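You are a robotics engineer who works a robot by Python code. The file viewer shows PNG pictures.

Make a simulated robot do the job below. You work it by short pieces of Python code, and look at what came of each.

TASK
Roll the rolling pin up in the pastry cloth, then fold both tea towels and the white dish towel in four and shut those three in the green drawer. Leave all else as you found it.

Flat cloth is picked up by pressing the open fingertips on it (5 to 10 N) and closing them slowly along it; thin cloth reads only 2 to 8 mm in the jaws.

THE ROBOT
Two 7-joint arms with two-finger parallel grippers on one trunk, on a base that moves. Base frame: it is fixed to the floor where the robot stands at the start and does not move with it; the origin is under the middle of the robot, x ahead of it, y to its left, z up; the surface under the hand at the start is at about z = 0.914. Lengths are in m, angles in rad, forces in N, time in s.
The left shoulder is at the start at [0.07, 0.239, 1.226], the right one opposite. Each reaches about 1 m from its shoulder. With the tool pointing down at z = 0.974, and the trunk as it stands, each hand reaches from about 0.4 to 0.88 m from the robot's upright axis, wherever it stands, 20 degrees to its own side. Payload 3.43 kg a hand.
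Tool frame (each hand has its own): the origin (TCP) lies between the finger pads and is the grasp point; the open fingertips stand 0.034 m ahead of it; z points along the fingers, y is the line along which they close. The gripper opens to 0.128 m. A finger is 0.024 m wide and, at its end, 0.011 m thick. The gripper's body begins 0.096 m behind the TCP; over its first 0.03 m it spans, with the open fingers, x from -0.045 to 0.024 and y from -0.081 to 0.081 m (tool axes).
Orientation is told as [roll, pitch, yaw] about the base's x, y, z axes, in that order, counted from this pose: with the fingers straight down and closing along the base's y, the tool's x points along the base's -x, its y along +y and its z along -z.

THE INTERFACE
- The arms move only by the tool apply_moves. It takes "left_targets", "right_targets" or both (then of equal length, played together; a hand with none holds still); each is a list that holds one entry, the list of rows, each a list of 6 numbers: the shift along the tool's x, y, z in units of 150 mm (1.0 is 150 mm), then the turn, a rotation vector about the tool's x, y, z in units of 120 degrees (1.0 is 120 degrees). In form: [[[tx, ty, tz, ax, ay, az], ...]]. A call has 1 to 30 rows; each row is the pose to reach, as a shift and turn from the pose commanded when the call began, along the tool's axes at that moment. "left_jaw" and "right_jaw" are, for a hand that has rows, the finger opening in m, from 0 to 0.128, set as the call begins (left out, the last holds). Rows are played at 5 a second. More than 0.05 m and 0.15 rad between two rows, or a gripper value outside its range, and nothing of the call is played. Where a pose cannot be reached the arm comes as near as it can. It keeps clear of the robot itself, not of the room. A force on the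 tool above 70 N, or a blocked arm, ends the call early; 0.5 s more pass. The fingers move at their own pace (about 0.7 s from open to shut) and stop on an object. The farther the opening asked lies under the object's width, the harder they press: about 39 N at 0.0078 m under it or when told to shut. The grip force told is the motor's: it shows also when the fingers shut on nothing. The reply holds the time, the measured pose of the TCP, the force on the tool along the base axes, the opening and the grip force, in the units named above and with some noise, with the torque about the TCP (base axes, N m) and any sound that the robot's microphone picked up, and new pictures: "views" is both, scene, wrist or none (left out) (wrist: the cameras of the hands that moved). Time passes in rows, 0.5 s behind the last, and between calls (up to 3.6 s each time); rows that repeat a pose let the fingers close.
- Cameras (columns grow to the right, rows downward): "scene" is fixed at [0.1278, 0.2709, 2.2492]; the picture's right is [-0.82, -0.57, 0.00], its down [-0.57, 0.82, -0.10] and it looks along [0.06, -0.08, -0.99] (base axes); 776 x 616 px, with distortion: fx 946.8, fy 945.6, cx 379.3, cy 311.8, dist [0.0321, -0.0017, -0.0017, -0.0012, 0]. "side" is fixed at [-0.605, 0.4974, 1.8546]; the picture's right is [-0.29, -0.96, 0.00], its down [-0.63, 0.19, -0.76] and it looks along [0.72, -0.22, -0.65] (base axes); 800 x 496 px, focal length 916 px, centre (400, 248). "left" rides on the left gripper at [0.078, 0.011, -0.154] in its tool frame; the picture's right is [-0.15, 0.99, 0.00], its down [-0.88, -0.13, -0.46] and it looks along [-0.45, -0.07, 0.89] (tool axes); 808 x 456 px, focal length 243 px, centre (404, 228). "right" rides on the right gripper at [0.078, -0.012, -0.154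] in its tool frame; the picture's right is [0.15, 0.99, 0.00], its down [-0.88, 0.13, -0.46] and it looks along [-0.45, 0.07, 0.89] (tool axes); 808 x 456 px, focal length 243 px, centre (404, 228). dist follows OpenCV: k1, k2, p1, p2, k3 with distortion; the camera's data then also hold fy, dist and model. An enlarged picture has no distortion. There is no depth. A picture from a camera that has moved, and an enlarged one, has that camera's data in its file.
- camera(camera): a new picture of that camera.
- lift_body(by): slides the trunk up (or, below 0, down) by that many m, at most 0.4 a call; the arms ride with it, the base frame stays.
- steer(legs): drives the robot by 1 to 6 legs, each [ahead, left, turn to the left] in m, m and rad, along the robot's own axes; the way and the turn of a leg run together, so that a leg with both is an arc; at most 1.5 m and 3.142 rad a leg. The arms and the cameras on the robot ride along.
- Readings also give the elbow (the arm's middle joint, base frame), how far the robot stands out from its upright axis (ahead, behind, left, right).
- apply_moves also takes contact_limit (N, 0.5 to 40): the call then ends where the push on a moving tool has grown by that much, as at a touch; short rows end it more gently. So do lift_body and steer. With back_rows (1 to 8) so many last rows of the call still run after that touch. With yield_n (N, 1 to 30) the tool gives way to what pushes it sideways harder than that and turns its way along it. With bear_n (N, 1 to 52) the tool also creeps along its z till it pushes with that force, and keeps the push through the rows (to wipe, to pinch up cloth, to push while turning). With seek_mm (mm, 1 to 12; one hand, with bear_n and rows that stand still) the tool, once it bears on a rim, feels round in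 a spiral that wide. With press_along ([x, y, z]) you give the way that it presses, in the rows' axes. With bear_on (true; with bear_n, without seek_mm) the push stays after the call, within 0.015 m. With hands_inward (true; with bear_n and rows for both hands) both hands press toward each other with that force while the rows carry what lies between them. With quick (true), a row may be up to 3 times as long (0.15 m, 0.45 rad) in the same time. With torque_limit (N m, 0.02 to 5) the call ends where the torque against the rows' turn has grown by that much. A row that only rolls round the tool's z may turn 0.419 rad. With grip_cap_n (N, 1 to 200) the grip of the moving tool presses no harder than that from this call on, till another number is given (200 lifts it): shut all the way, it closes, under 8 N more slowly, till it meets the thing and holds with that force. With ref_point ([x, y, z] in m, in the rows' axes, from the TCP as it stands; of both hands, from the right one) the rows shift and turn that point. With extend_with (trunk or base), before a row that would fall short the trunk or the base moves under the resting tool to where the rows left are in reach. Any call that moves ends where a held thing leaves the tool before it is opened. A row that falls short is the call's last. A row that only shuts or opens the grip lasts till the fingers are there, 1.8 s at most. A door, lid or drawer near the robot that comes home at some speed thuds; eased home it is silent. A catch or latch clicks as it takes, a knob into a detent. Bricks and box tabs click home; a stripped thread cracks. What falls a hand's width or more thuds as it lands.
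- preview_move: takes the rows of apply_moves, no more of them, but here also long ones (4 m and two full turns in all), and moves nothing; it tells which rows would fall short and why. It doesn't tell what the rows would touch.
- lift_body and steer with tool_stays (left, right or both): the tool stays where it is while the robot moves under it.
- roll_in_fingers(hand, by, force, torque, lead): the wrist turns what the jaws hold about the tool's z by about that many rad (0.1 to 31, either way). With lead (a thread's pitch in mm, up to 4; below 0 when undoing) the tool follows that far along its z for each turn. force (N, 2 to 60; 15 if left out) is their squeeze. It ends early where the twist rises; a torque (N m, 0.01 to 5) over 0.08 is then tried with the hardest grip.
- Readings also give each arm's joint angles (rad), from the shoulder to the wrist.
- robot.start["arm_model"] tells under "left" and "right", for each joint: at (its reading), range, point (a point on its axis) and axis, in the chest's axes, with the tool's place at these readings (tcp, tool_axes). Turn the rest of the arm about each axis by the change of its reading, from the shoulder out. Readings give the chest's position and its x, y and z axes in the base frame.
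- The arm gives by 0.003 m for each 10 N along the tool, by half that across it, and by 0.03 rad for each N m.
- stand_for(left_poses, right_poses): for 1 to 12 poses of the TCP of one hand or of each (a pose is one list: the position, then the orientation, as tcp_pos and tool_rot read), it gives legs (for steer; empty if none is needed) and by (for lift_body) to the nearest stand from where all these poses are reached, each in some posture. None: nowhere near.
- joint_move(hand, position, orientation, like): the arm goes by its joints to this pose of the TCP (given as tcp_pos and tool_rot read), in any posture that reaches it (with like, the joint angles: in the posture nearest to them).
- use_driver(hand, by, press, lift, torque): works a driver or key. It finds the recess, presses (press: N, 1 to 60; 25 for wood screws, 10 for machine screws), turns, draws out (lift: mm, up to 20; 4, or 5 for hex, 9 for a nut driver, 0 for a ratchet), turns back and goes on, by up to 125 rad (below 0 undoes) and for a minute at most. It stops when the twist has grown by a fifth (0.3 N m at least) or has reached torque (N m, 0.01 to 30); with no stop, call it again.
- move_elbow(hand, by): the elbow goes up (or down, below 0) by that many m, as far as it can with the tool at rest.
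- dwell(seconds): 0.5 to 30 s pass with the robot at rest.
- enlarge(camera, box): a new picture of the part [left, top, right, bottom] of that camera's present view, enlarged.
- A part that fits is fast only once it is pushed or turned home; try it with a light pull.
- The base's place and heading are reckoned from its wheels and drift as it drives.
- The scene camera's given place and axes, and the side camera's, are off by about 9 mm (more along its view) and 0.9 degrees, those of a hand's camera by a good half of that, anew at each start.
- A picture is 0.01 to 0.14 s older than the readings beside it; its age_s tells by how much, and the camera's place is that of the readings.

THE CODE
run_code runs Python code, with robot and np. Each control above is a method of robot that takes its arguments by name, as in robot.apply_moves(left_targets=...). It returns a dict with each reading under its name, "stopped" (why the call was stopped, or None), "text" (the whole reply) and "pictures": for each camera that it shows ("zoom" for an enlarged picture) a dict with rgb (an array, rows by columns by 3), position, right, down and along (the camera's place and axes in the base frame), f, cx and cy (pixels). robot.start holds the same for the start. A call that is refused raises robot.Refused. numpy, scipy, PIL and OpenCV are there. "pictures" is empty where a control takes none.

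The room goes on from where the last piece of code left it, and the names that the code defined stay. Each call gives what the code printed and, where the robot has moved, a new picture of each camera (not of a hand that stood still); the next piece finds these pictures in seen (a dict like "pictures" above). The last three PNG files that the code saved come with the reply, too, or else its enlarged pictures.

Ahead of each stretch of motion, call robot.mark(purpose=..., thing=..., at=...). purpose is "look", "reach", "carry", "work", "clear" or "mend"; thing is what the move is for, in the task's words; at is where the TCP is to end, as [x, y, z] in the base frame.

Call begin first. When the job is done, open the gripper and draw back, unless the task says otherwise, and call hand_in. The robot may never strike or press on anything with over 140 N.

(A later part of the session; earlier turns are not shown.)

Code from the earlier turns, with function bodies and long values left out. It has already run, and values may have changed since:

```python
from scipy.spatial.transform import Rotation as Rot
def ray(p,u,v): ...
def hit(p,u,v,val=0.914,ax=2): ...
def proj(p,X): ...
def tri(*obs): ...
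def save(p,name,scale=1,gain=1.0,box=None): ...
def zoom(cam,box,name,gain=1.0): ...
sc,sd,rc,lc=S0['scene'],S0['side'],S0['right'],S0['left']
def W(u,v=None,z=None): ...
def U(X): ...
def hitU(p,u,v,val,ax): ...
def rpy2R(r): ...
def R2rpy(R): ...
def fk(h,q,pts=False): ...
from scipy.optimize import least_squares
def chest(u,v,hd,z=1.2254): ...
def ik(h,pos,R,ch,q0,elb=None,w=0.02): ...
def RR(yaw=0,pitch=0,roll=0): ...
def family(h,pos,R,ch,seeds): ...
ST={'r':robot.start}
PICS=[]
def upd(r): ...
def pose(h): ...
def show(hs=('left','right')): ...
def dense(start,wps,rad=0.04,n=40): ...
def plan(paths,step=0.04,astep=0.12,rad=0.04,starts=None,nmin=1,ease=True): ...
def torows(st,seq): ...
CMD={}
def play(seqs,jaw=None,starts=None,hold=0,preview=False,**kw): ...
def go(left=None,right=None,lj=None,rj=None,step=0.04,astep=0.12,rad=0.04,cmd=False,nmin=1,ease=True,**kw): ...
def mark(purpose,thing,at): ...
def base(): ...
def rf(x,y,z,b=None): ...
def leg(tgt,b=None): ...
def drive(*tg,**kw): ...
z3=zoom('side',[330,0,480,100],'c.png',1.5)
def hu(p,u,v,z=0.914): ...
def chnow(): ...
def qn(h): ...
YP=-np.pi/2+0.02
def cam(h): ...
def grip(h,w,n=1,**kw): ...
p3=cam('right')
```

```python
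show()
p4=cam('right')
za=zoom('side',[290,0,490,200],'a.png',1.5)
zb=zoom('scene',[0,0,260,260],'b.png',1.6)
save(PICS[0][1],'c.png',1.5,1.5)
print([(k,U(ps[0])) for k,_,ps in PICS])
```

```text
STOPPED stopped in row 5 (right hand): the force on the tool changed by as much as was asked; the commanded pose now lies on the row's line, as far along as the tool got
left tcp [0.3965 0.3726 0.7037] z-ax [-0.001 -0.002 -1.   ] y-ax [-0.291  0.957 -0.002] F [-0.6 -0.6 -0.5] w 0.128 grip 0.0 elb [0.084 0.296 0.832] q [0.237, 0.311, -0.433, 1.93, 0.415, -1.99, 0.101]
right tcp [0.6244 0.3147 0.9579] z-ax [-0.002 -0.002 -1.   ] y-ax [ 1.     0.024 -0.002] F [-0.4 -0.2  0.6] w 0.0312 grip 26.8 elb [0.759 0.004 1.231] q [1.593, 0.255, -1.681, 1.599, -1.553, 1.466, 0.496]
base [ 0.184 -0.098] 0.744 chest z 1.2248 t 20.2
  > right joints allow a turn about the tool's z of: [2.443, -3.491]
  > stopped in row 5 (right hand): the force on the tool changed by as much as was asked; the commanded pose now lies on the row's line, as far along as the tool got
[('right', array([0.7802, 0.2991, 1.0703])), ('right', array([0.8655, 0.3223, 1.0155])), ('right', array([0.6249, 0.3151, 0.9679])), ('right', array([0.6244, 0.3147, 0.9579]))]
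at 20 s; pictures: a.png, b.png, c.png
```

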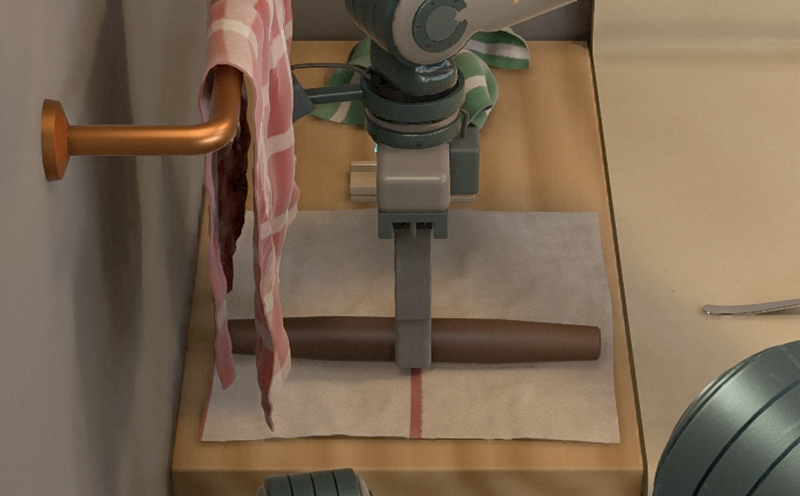

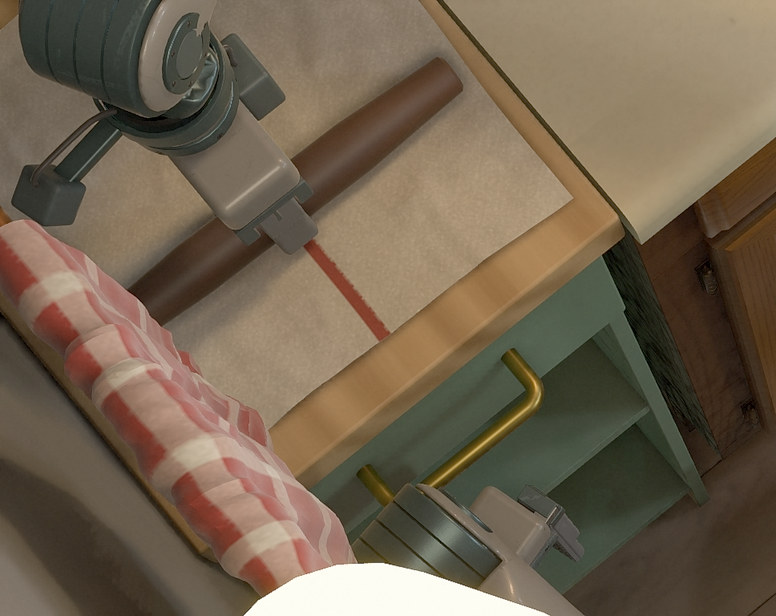

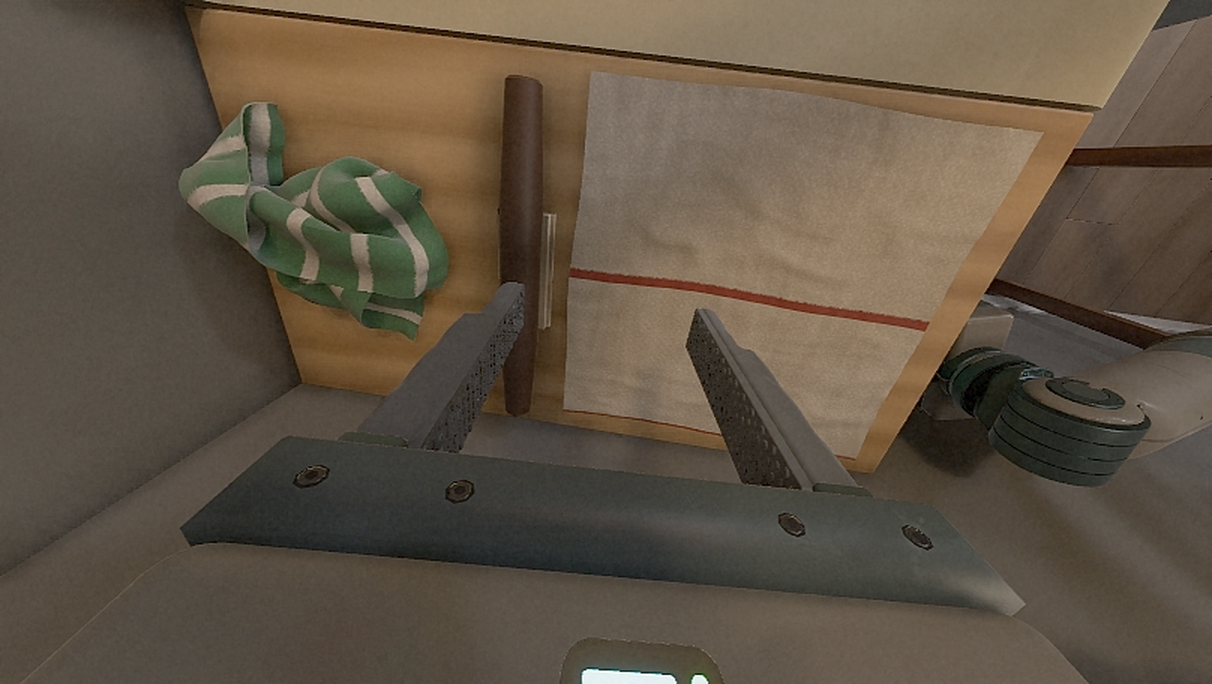

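```python
mark('reach','pastry cloth',(0.5425,0.3125,0.951))
CMD.pop('right',None)
r=grip('right',0.046)
r=go(right=[((0.6245,0.3145,0.996),RR(YP)),((0.585,0.3135,0.996),RR(YP))],step=0.03,rad=0.012,ease=False)
r=go(right=[((0.5425,0.3125,0.99),RR(YP)),((0.5425,0.3125,0.957),RR(YP))],rj=0.027,step=0.025,rad=0.02,cmd=True,ease=False);show(['right'])
za=zoom('right',[320,140,500,260],'a.png',1.8)
print(hu(za,404,228,0.917))
```

```text
right tcp [0.5422 0.3123 0.9571] z-ax [ 0.002 -0.002 -1.   ] y-ax [1.    0.024 0.002] F [-0.1  0.4  0.3] w 0.0272 grip 0.0 elb [0.737 0.037 1.231] q [1.593, 0.162, -1.679, 1.712, -1.567, 1.466, 0.703]
base [ 0.184 -0.098] 0.744 chest z 1.2248 t 23.8
  > right joints allow a turn about the tool's z of: [2.269, -3.665]
[0.5468 0.3181 0.917 ]
at 24 s; pictures: scene, right, side, a.png
```

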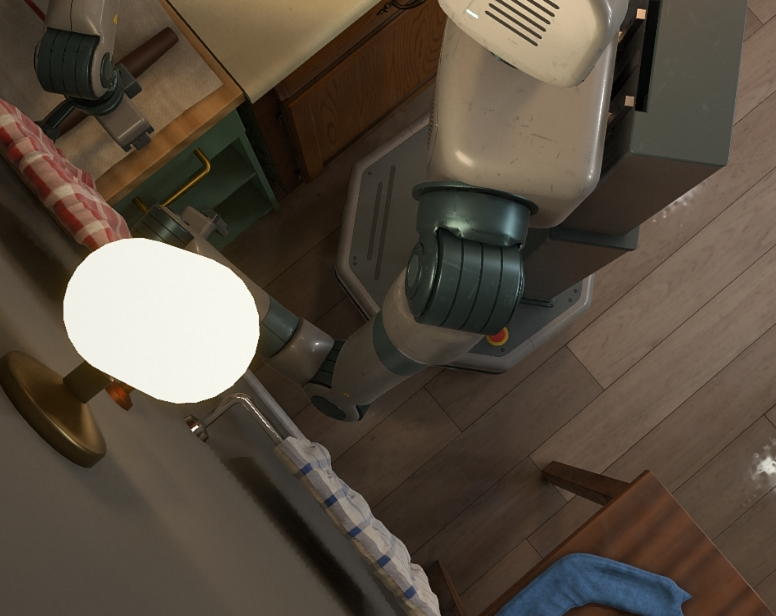

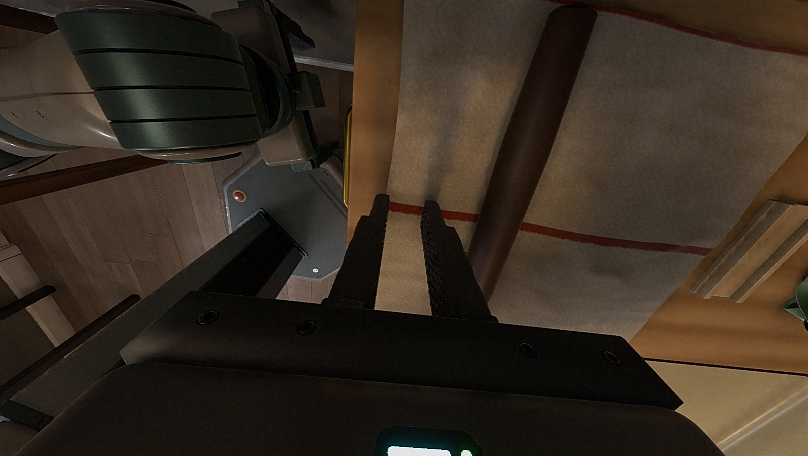

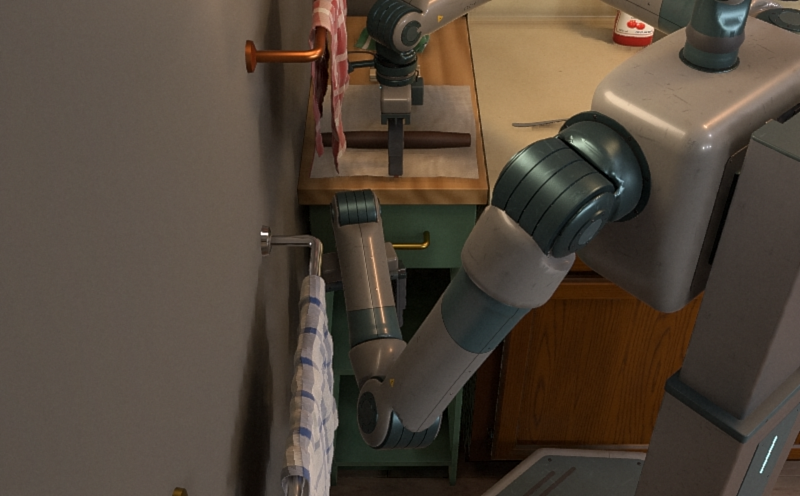

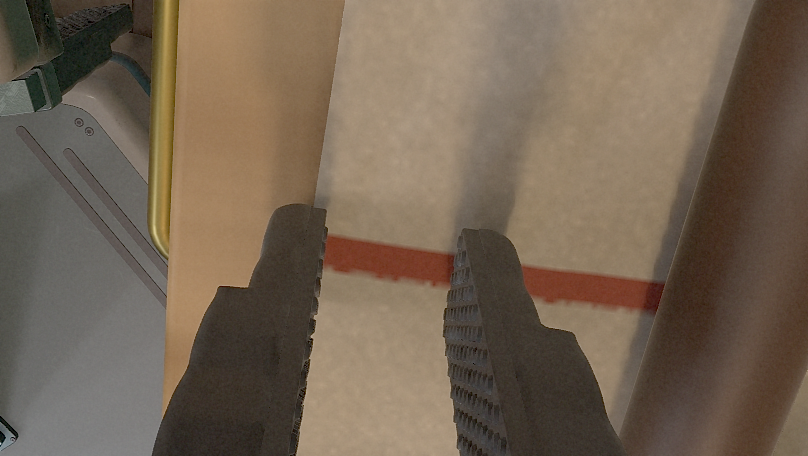

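```python
mark('work','pastry cloth',(0.546,0.3125,0.95))
r=go(right=[((0.546,0.3125,0.9535),RR(YP))],cmd=True,hold=3,bear_n=7);show(['right'])
CMD.pop('right',None)
r=grip('right',0.0,n=3,bear_n=7,grip_cap_n=35);show(['right'])
za=zoom('right',[320,140,500,260],'a.png',1.8)
zb=zoom('side',[300,100,490,200],'b.png',1.5)
```

```text
right tcp [0.5468 0.3117 0.9492] z-ax [ 0.002  0.    -1.   ] y-ax [1.    0.024 0.002] F [ 0.9 -1.2 10.1] w 0.0272 grip 0.1 elb [0.738 0.035 1.226] q [1.581, 0.169, -1.686, 1.705, -1.58, 1.457, 0.689]
base [ 0.184  -0.0981] 0.744 chest z 1.2251 t 24.8
  > right joints allow a turn about the tool's z of: [2.269, -3.665]
right tcp [0.547  0.3124 0.9492] z-ax [-0.003 -0.    -1.   ] y-ax [ 1.     0.017 -0.003] F [-0.6  0.6  6.5] w 0.0016 grip 38.9 elb [0.739 0.034 1.225] q [1.58, 0.171, -1.684, 1.703, -1.578, 1.456, 0.693]
base [ 0.184 -0.098] 0.744 chest z 1.2248 t 26.6
  > right joints allow a turn about the tool's z of: [2.269, -3.665]
at 27 s; pictures: scene, right, side, a.png, b.png
```

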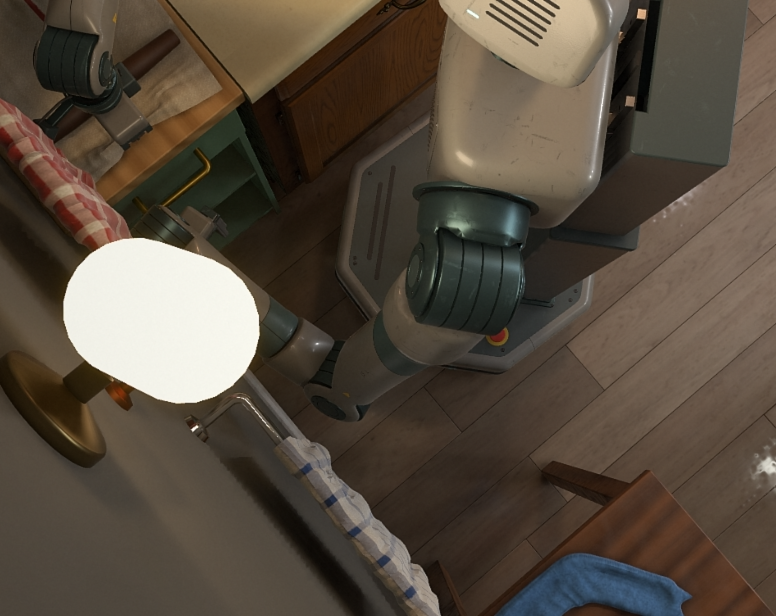

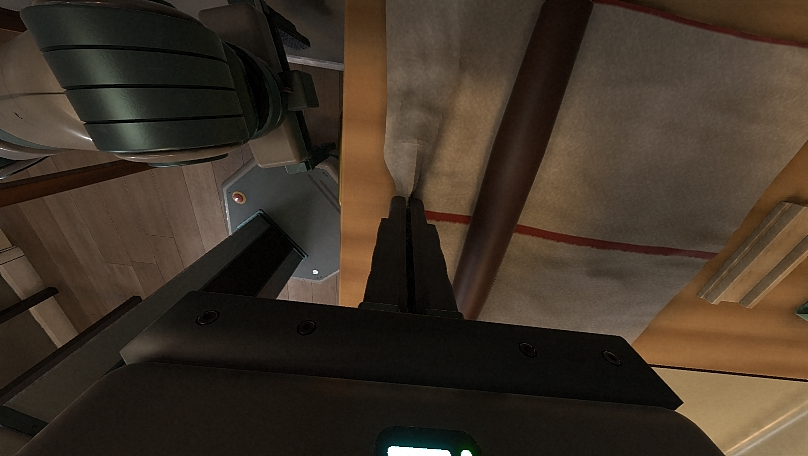

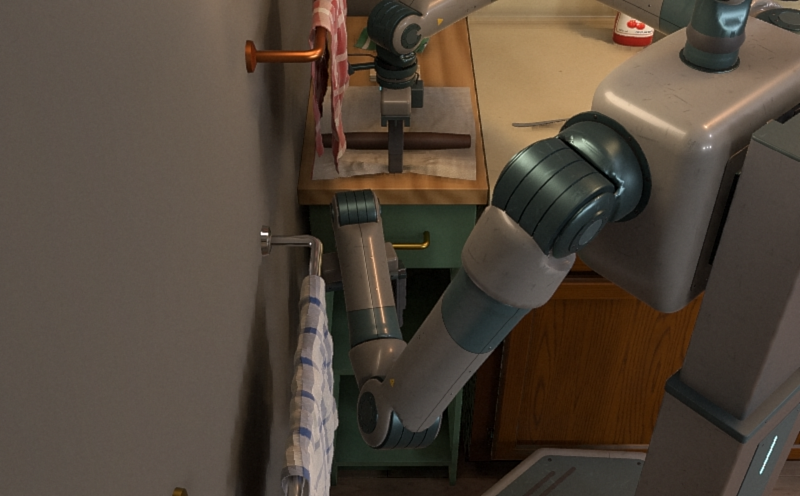

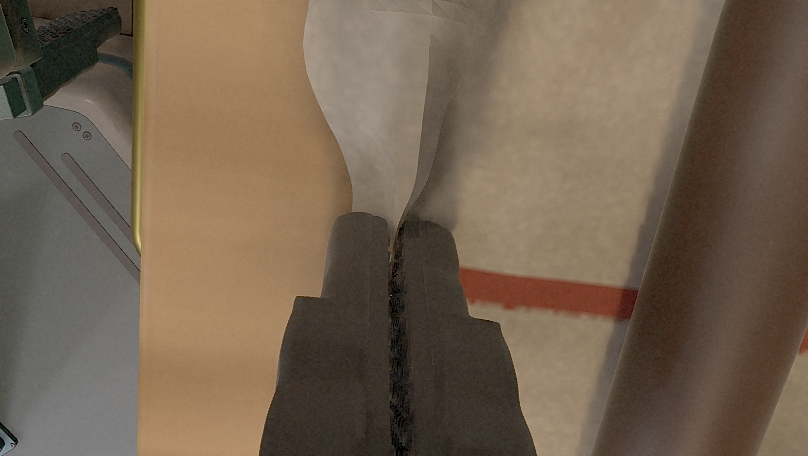

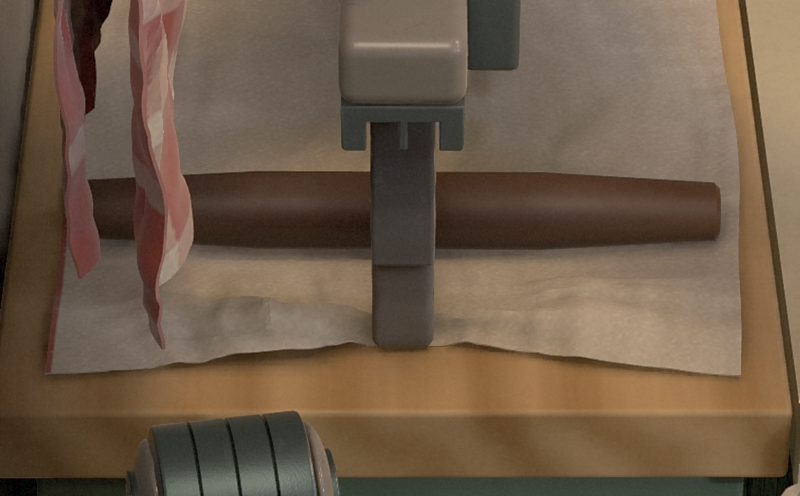

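```python
def T(u,v,z,R): return (np.array([u,v,z])-0.034*U(R[:,2]),R)
def tip(h):
    p,R=pose(h);return U(p+0.034*R[:,2])
p=cam('right');print(hu(p,478,215,0.9325),hu(p,518,222,0.9325))
c=0.617
wp=[T(0.553,0.3125,0.940,RR(YP,0)),T(c-0.045,0.313,0.964,RR(YP,-0.08)),T(c-0.015,0.3135,0.976,RR(YP,-0.2)),T(c+0.015,0.314,0.971,RR(YP,-0.35)),T(c+0.035,0.3145,0.962,RR(YP,-0.45))]
mark('work','pastry cloth',wp[-1][0])
r=go(right=wp,step=0.018,astep=0.06,rad=0.015);show(['right'])
zb=zoom('side',[300,90,490,200],'b.png',1.5)
zc=zoom('scene',[0,0,260,220],'c.png',1.6)
```

```text
[0.6031 0.3233 0.9325] [0.6356 0.3228 0.9325]
right tcp [0.6656 0.3147 0.9892] z-ax [-0.432 -0.006 -0.902] y-ax [ 0.901  0.024 -0.432] F [-1.7  0.  -0.1] w 0.0016 grip 39.1 elb [ 0.776 -0.025  1.195] q [1.491, 0.333, -1.482, 1.292, -1.22, 1.553, 0.11]
base [ 0.184 -0.098] 0.744 chest z 1.2248 t 30.3
  > right joints allow a turn about the tool's z of: [3.316, -3.142]
at 30 s; pictures: scene, right, side, b.png, c.png
```

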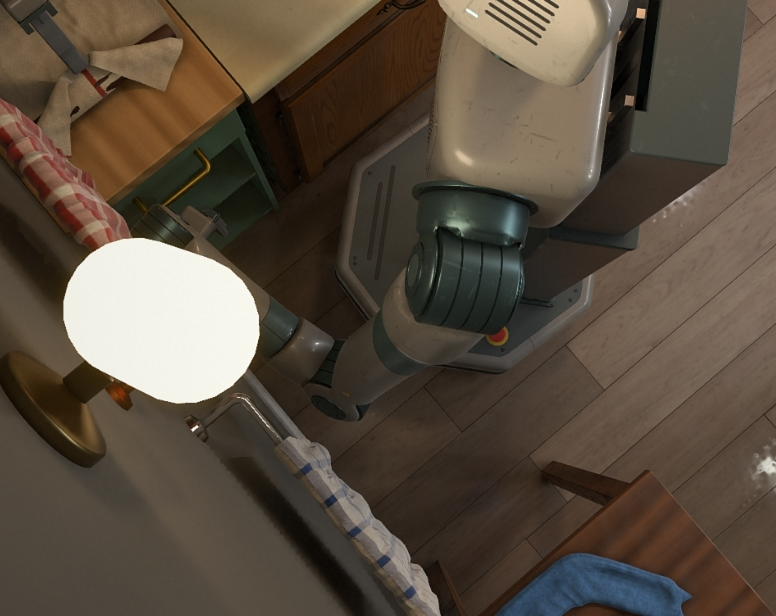

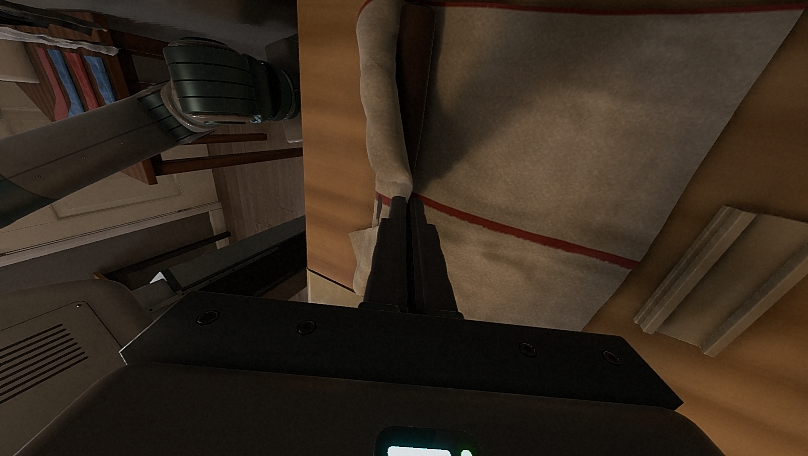

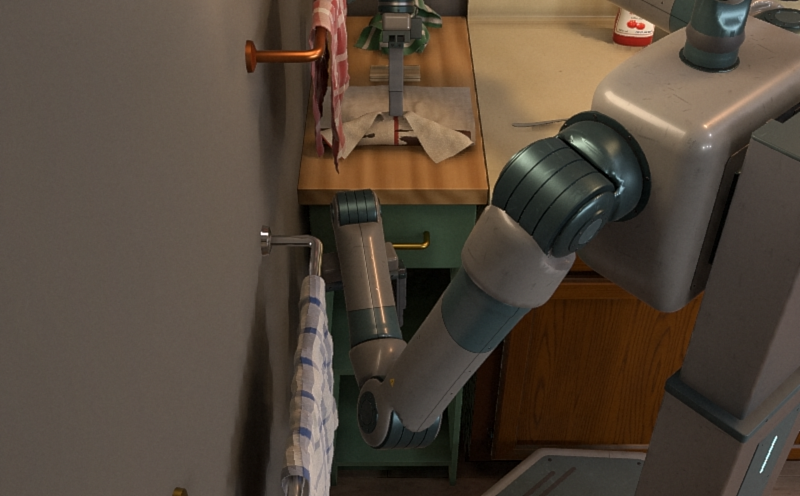

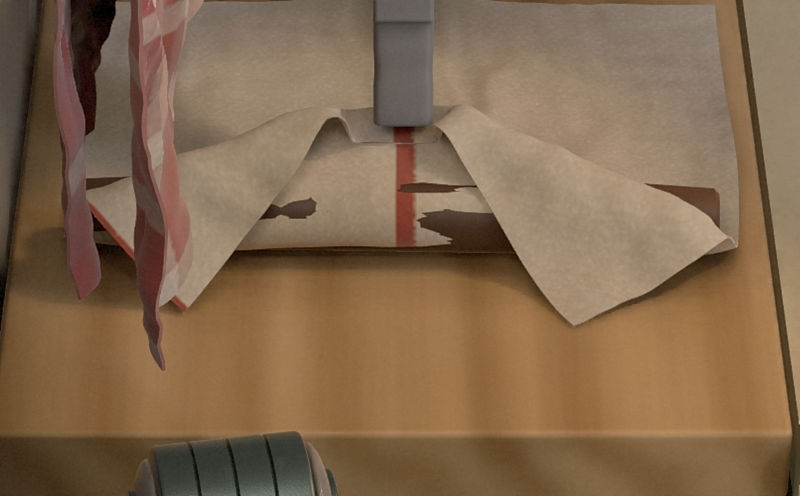

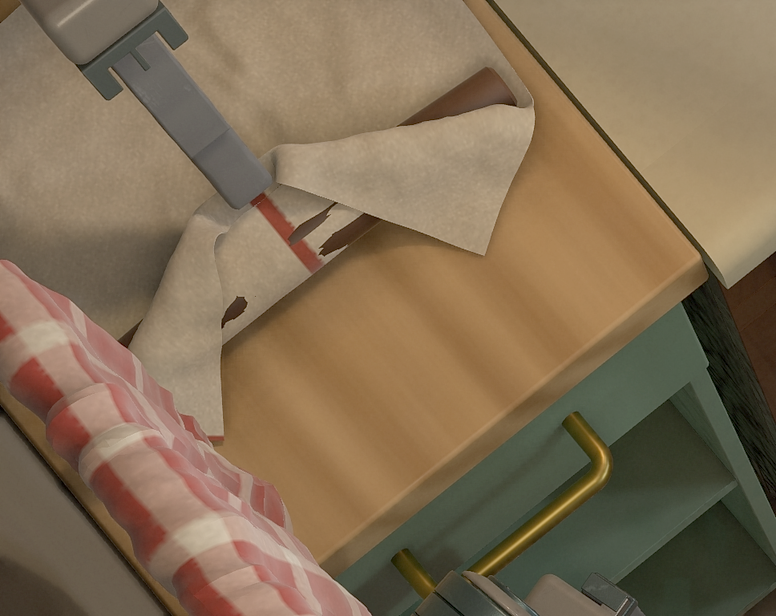

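```python
p=cam('right');save(p,'a.png',1.6,1.6)
zb=zoom('right',[320,0,480,250],'b.png',1.9)
print('pin front',hu(p,436,10,0.9325),hu(p,420,130,0.9325))
print('corners',U(tri((zc,486,255),(robot.enlarge(camera='side',box=[300,90,490,200])['pictures']['zoom'],575,324))[0]), hu(zc,486,255,0.918),hu(zc,222,441,0.918),'ref cab corner',hu(zc,705,262),'pin end',hu(zc,505,86,0.9325))
print('far edge',hu(p,638,263,0.917),'rest',hu(p,722,206,0.92),hu(p,633,321,0.92))
```

```text
pin front [0.6369 0.4514 0.9325] [0.6418 0.3743 0.9325]
corners [0.5912 0.2458 0.9127] [0.5895 0.2583 0.918 ] [0.5944 0.4233 0.918 ] ref cab corner [0.5183 0.1714 0.914 ] pin end [0.6489 0.1976 0.9325]
far edge [0.8275 0.317  0.917 ] rest [0.8432 0.3697 0.92  ] [0.8469 0.2706 0.92  ]
at 30 s; pictures: a.png, b.png
```

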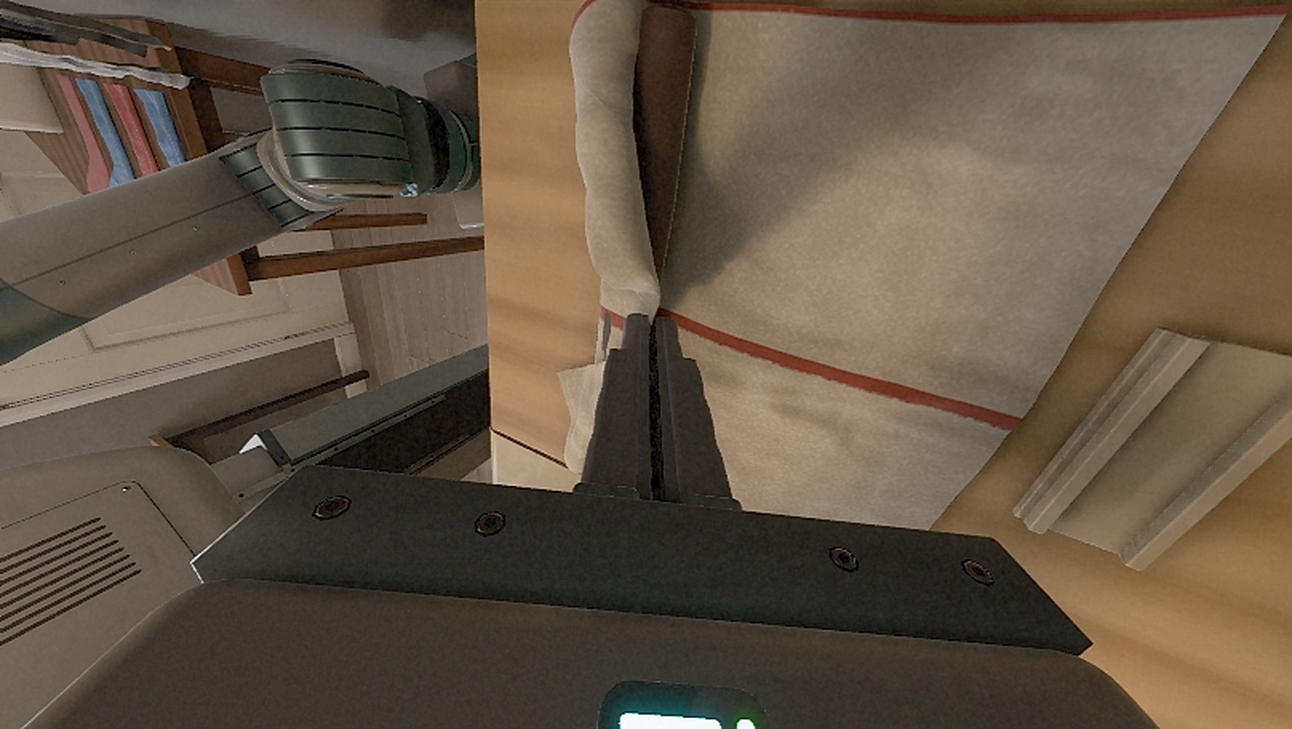

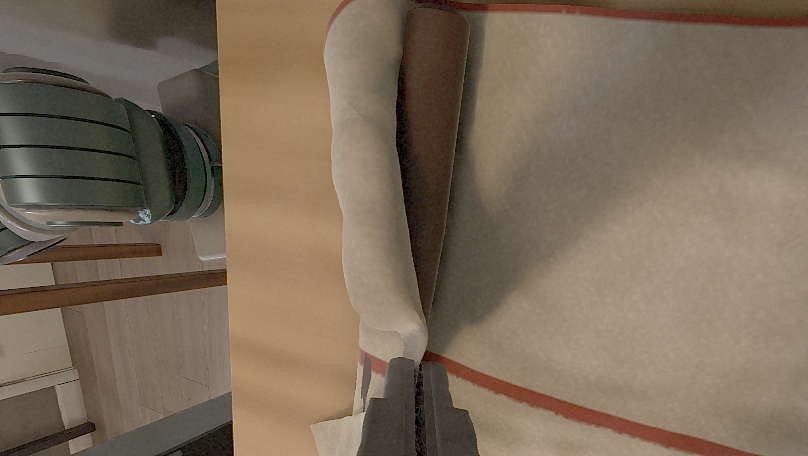

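```python
wp=[T(0.664,0.3147,0.950,RR(YP,-0.52)),T(0.672,0.315,0.937,RR(YP,-0.55))]
mark('work','pastry cloth',wp[-1][0])
r=go(right=wp,step=0.012,astep=0.06,rad=0.01,ease=False);show(['right'])
p=cam('right');print('pin front',hu(p,436,10,0.9325))
za=zoom('right',[320,0,480,250],'a.png',1.9)
zb=zoom('side',[300,90,490,200],'b.png',1.5)
```

```text
right tcp [0.69   0.3145 0.9659] z-ax [-0.524  0.006 -0.852] y-ax [ 0.852  0.022 -0.523] F [-1.5  0.1  0.2] w 0.0016 grip 39.0 elb [ 0.774 -0.027  1.171] q [1.431, 0.333, -1.454, 1.152, -1.171, 1.576, -0.028]
base [ 0.184 -0.098] 0.744 chest z 1.2248 t 31.5
  > right joints allow a turn about the tool's z of: [3.491, -2.967]
pin front [0.6669 0.4462 0.9325]
at 32 s; pictures: scene, right, side, a.png, b.png
```

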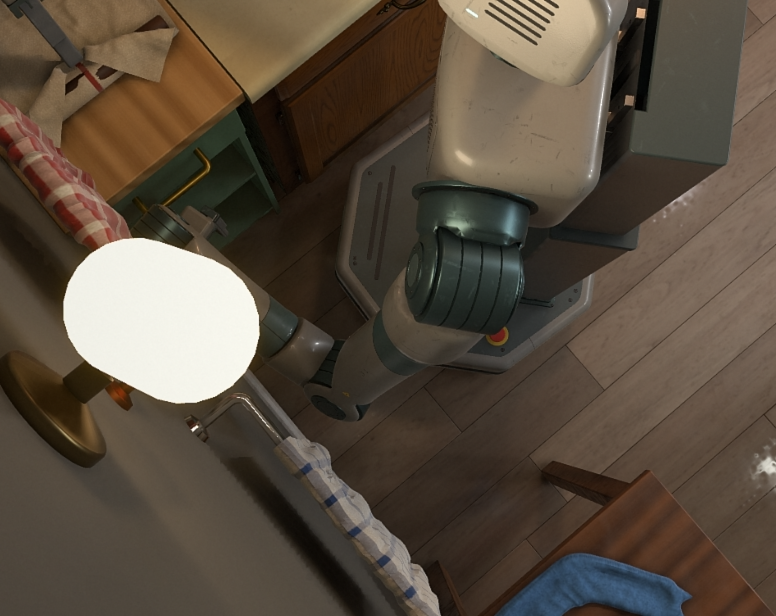

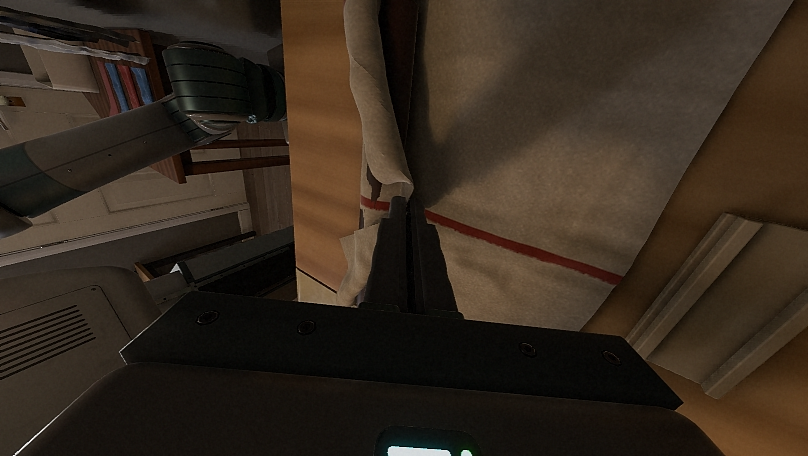

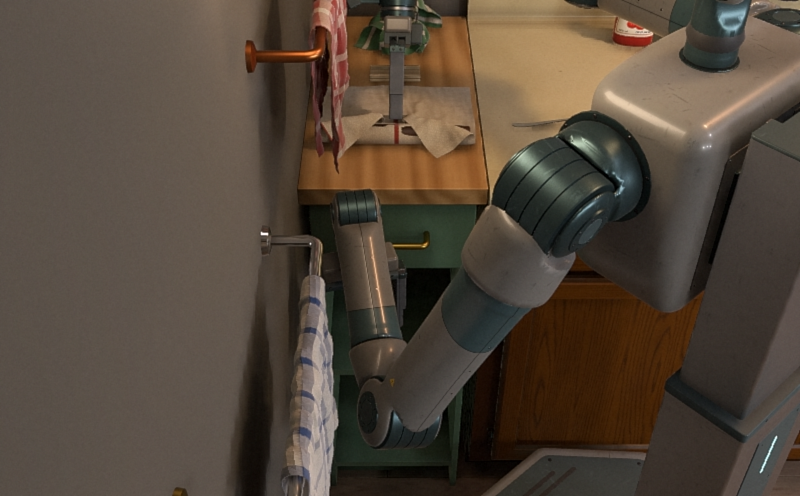

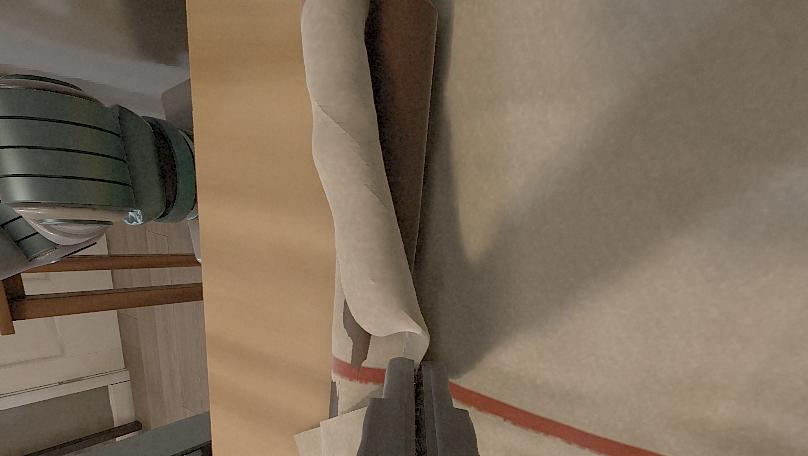

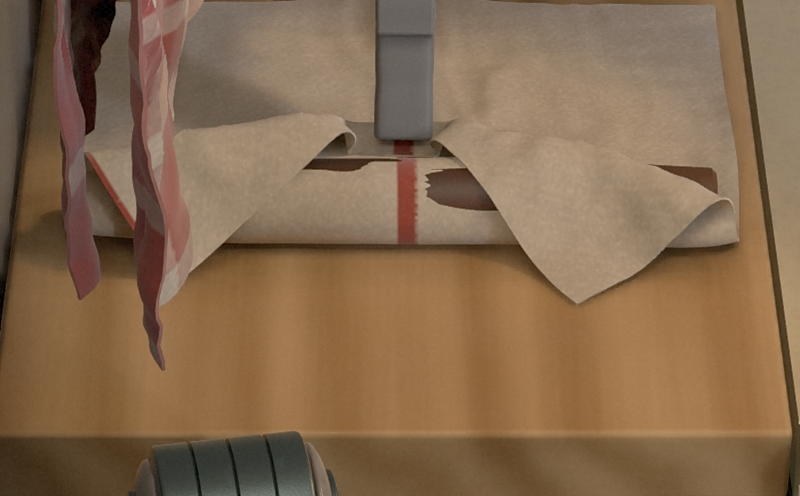

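```python
wp=[T(0.680,0.315,0.936,RR(YP,-0.55)),T(0.705,0.3155,0.936,RR(YP,-0.5)),T(0.715,0.312,0.975,RR(YP+0.15,-0.35)),T(0.68,0.285,1.0,RR(YP+0.7,-0.15))]
mark('clear','pastry cloth',wp[-1][0])
r=go(right=wp[:2],rj=0.022,step=0.009,astep=0.06,rad=0.01,ease=False,cmd=True)
r=go(right=wp[2:],step=0.03,astep=0.14,rad=0.02,ease=False,cmd=True);show(['right'])
p=cam('right');save(p,'a.png',1.6,1.6)
zb=zoom('side',[300,90,490,200],'b.png',1.5)
zc=zoom('scene',[0,0,260,220],'c.png',1.6)
```

```text
right tcp [0.6855 0.2848 1.0339] z-ax [-0.15   0.003 -0.989] y-ax [ 0.745  0.658 -0.111] F [-0.   0.4 -0.4] w 0.0216 grip 0.1 elb [ 0.788 -0.048  1.238] q [1.595, 0.396, -1.487, 1.525, -1.414, 1.613, -0.398]
base [ 0.184 -0.098] 0.744 chest z 1.2248 t 35.0
  > right joints allow a turn about the tool's z of: [3.491, -2.618]
at 35 s; pictures: scene, right, side, a.png, b.png, c.png
```

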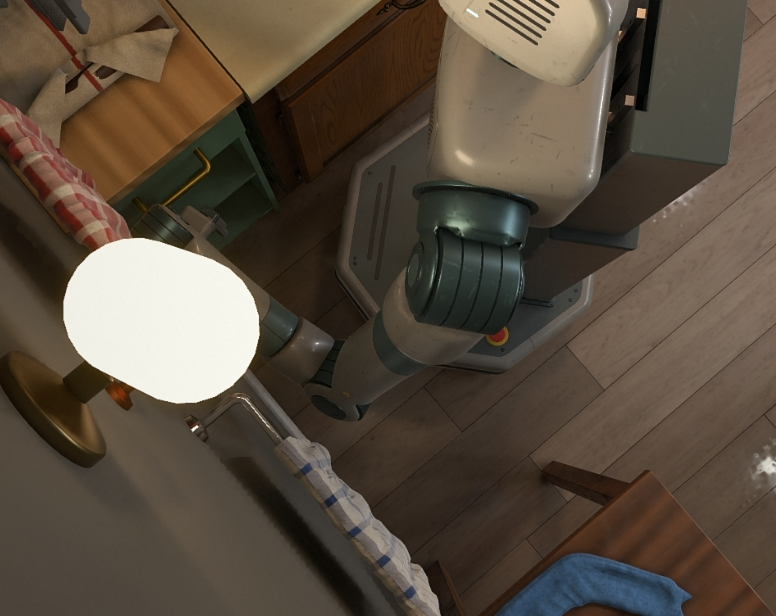

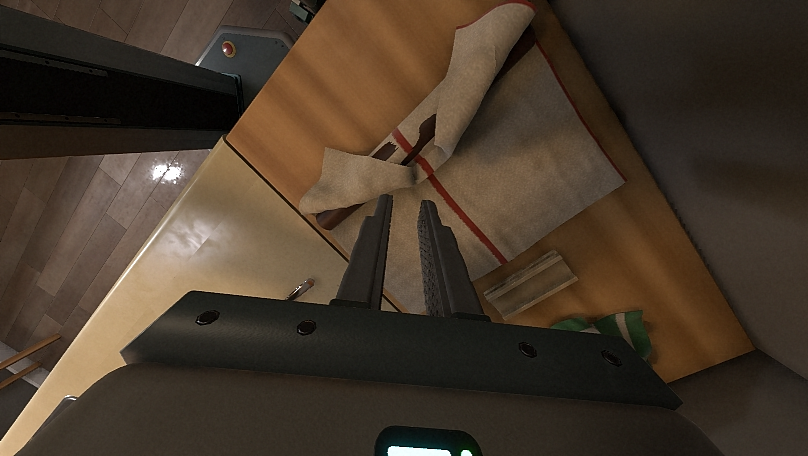

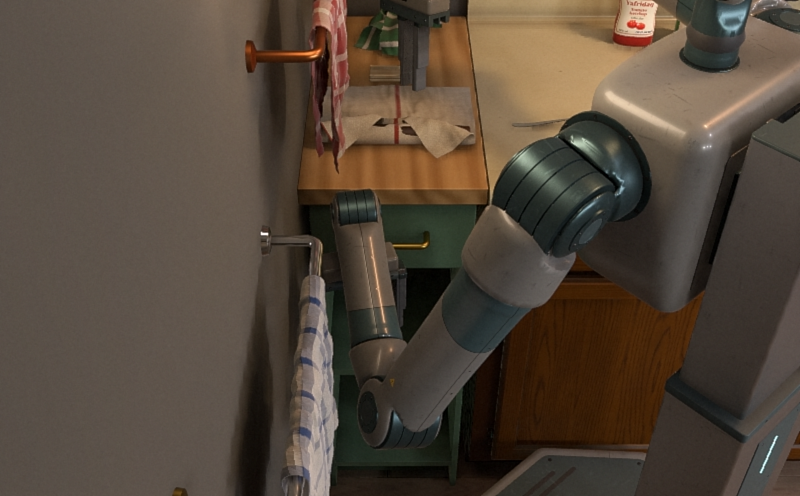

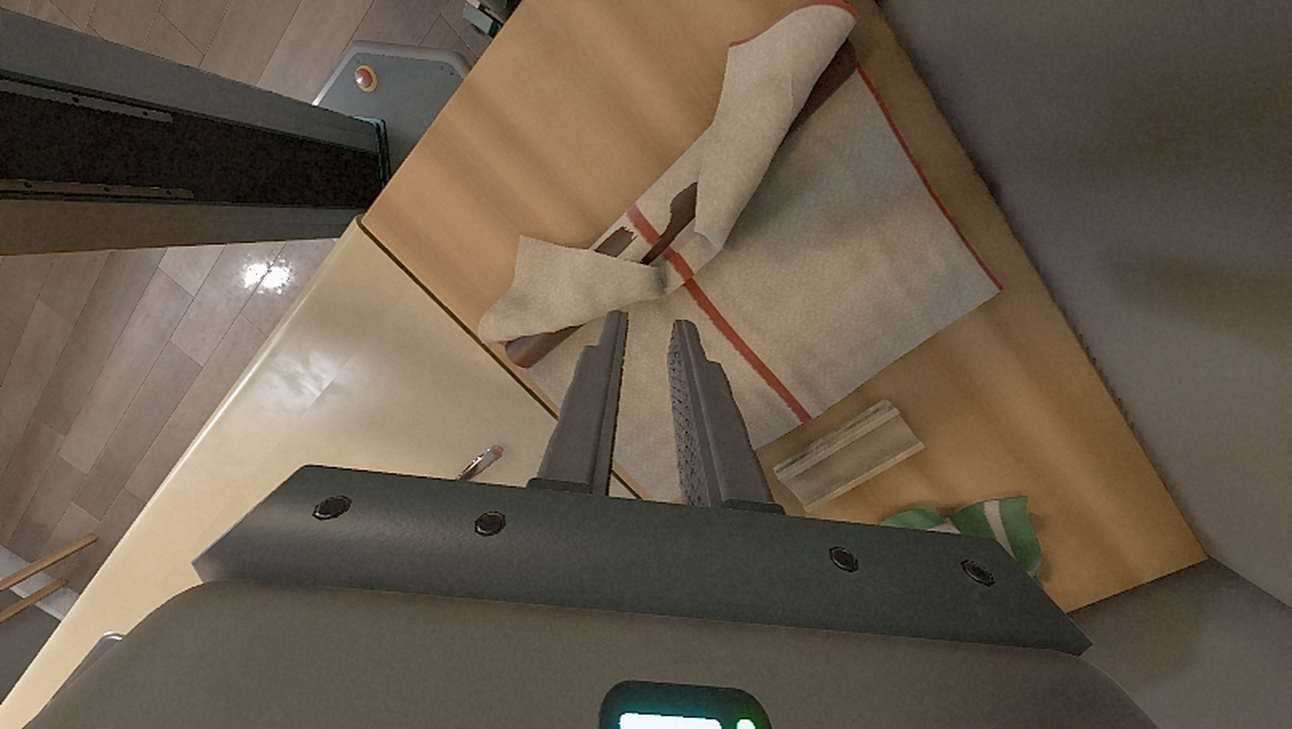

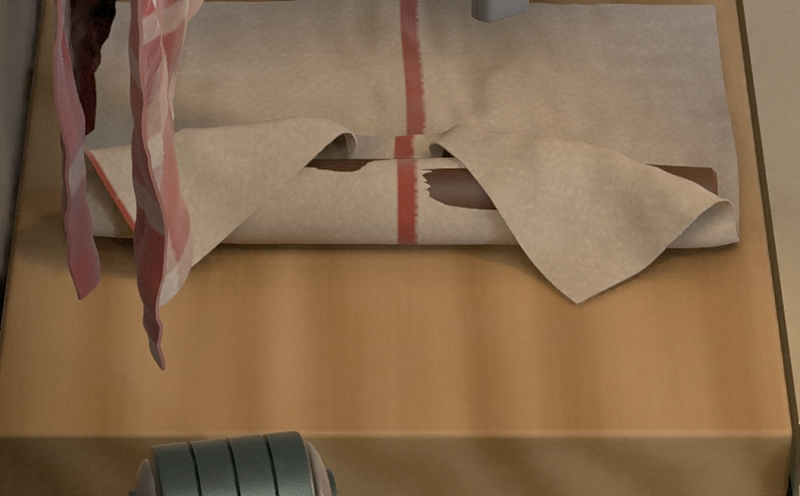

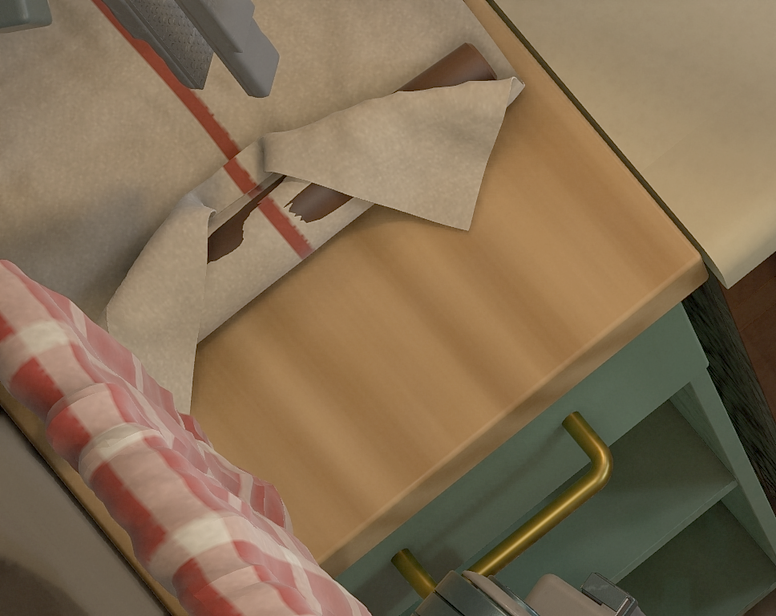

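```python
CAL={}
def fix(p,name):
    if name not in CAL or p.get('fixed'):return p
    x=CAL[name];Rc=Rot.from_rotvec(x[:3]).as_matrix();q=dict(p);q['fixed']=True
    q['position']=np.array(p['position'])+x[3:]
    for k in('right','down','along'):q[k]=Rc@np.array(p[k])
    return q
def calib(name,obs):
    def f(x):
        CAL[name]=x;e=[]
        for p,uv,X in obs:
            q=dict(p);q.pop('fixed',None);e+=list((proj(fix(q,name),W(X))-uv)/p['f']/0.0012)
        return np.array(e+list(x[:3]/0.012)+list(x[3:]/0.007))
    s=least_squares(f,np.zeros(6));CAL[name]=s.x;print(name,s.x,np.round(s.fun[:-6],1))
tp,Rt=pose('right');w=ST['r']['right_width']
ftip=U(tp+Rt@[0,-w/2-0.004,0.034])
calib('scene',[(sc,(217,84),(0.5204,0.1661,0.917)),(sc,(145,141),(0.5205,0.3098,0.917)),(zc,(705,262),(0.4955,0.1506,0.914)),(zc,(266,82),ftip)])
calib('side',[(sd,(477,177),(0.5204,0.1661,0.917)),(sd,(398,176),(0.5205,0.3098,0.917)),(z3,(721,427),(0.828,0.1706,0.917)),(z3,(361,419),(0.829,0.3158,0.917)),(z3,(688,335),(0.8683,0.1846,0.936)),(sd,(311,177),(0.514,0.459,0.917))])
_zoom=zoom
def zoom(c,box,name=None,gain=1.5):
    z=robot.enlarge(camera=c,box=box)['pictures']['zoom']
    if name:save(z,name,gain=gain)
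    return fix(z,c)
def cam(h,name=None,scale=1.6,gain=1.5):
    p=robot.camera(camera=h)['pictures'][h]
    if h in('left','right'):PICS.append((h,p,pose(h)))
    if name:save(p,name,scale,gain)
    return fix(p,h)
def triU(*o):
    X,e=tri(*o);return U(X),e
zbf=fix(zb,'side');zcf=fix(zc,'scene')
print('R corner',triU((p,326,148),(zbf,577,303),(zcf,470,231)))
print('L corner',triU((p,456,29),(zcf,190,416)),hu(p,456,29,0.92))
print('R loop end',triU((p,300,210),(zbf,728,201),(zcf,515,80)))
print('nose',triU((p,423,162),(zbf,404,157)),hu(p,430,174,0.93))
print('pin R end',triU((p,323,223),(zcf,485,60)))
print('rear',hu(p,395,130,0.93),hu(zcf,310,257,0.928))
```

```text
scene [-0.0081  0.0189 -0.0011 -0.0094  0.0012  0.0175] [ 5.4  0.8 -1.2  2.6 -1.5 -1.6 -2.3 -1.6]
side [-0.0113  0.0046  0.0147 -0.021   0.0057  0.0012] [ 3.1  1.5 -1.2  0.9  0.3 -0.8 -0.7 -0.8 -0.3 -1.3 -1.4  0.6]
R corner (array([0.5822, 0.2382, 0.9131]), [0.0011, 0.0018, 0.0025])
L corner (array([0.5906, 0.4115, 0.9129]), [0.0021, 0.0021]) [0.5926 0.4116 0.92  ]
R loop end (array([0.6174, 0.1747, 0.943 ]), [0.0015, 0.0017, 0.0029])
nose (array([0.6651, 0.3146, 0.9313]), [0.0008, 0.0008]) [0.6797 0.3133 0.93  ]
pin R end (array([0.6439, 0.1758, 0.9251]), [0.0002, 0.0002])
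rear [0.6222 0.3131 0.93  ] [0.6133 0.3102 0.928 ]
at 35 s; pictures: none, as the robot has not moved
```

```python
Ra=RR(0,0.1)
wp=[T(0.61,0.232,0.985,Ra),T(0.597,0.228,0.921,Ra)]
print(go(right=wp,preview=True))
mark('mend','pastry cloth',wp[-1][0])
r=go(right=wp,rj=0.05,step=0.025,astep=0.14,rad=0.03);show(['right'])
za=zoom('right',[320,120,500,260],'a.png',1.7)
zb=zoom('side',[380,100,490,180],'b.png',1.5)
```

```text
every row is in reach
right tcp [0.593  0.2279 0.9549] z-ax [ 0.099  0.    -0.995] y-ax [-0.  1.  0.] F [-0.  -0.6  0.4] w 0.0496 grip 0.0 elb [ 0.782 -0.036  1.21 ] q [1.546, 0.361, -1.627, 1.97, -1.691, 1.59, -0.78]
base [ 0.184 -0.098] 0.744 chest z 1.2218 t 37.7
  > right joints allow a turn about the tool's z of: [3.84, -2.094]
at 38 s; pictures: scene, right, side, a.png, b.png
```

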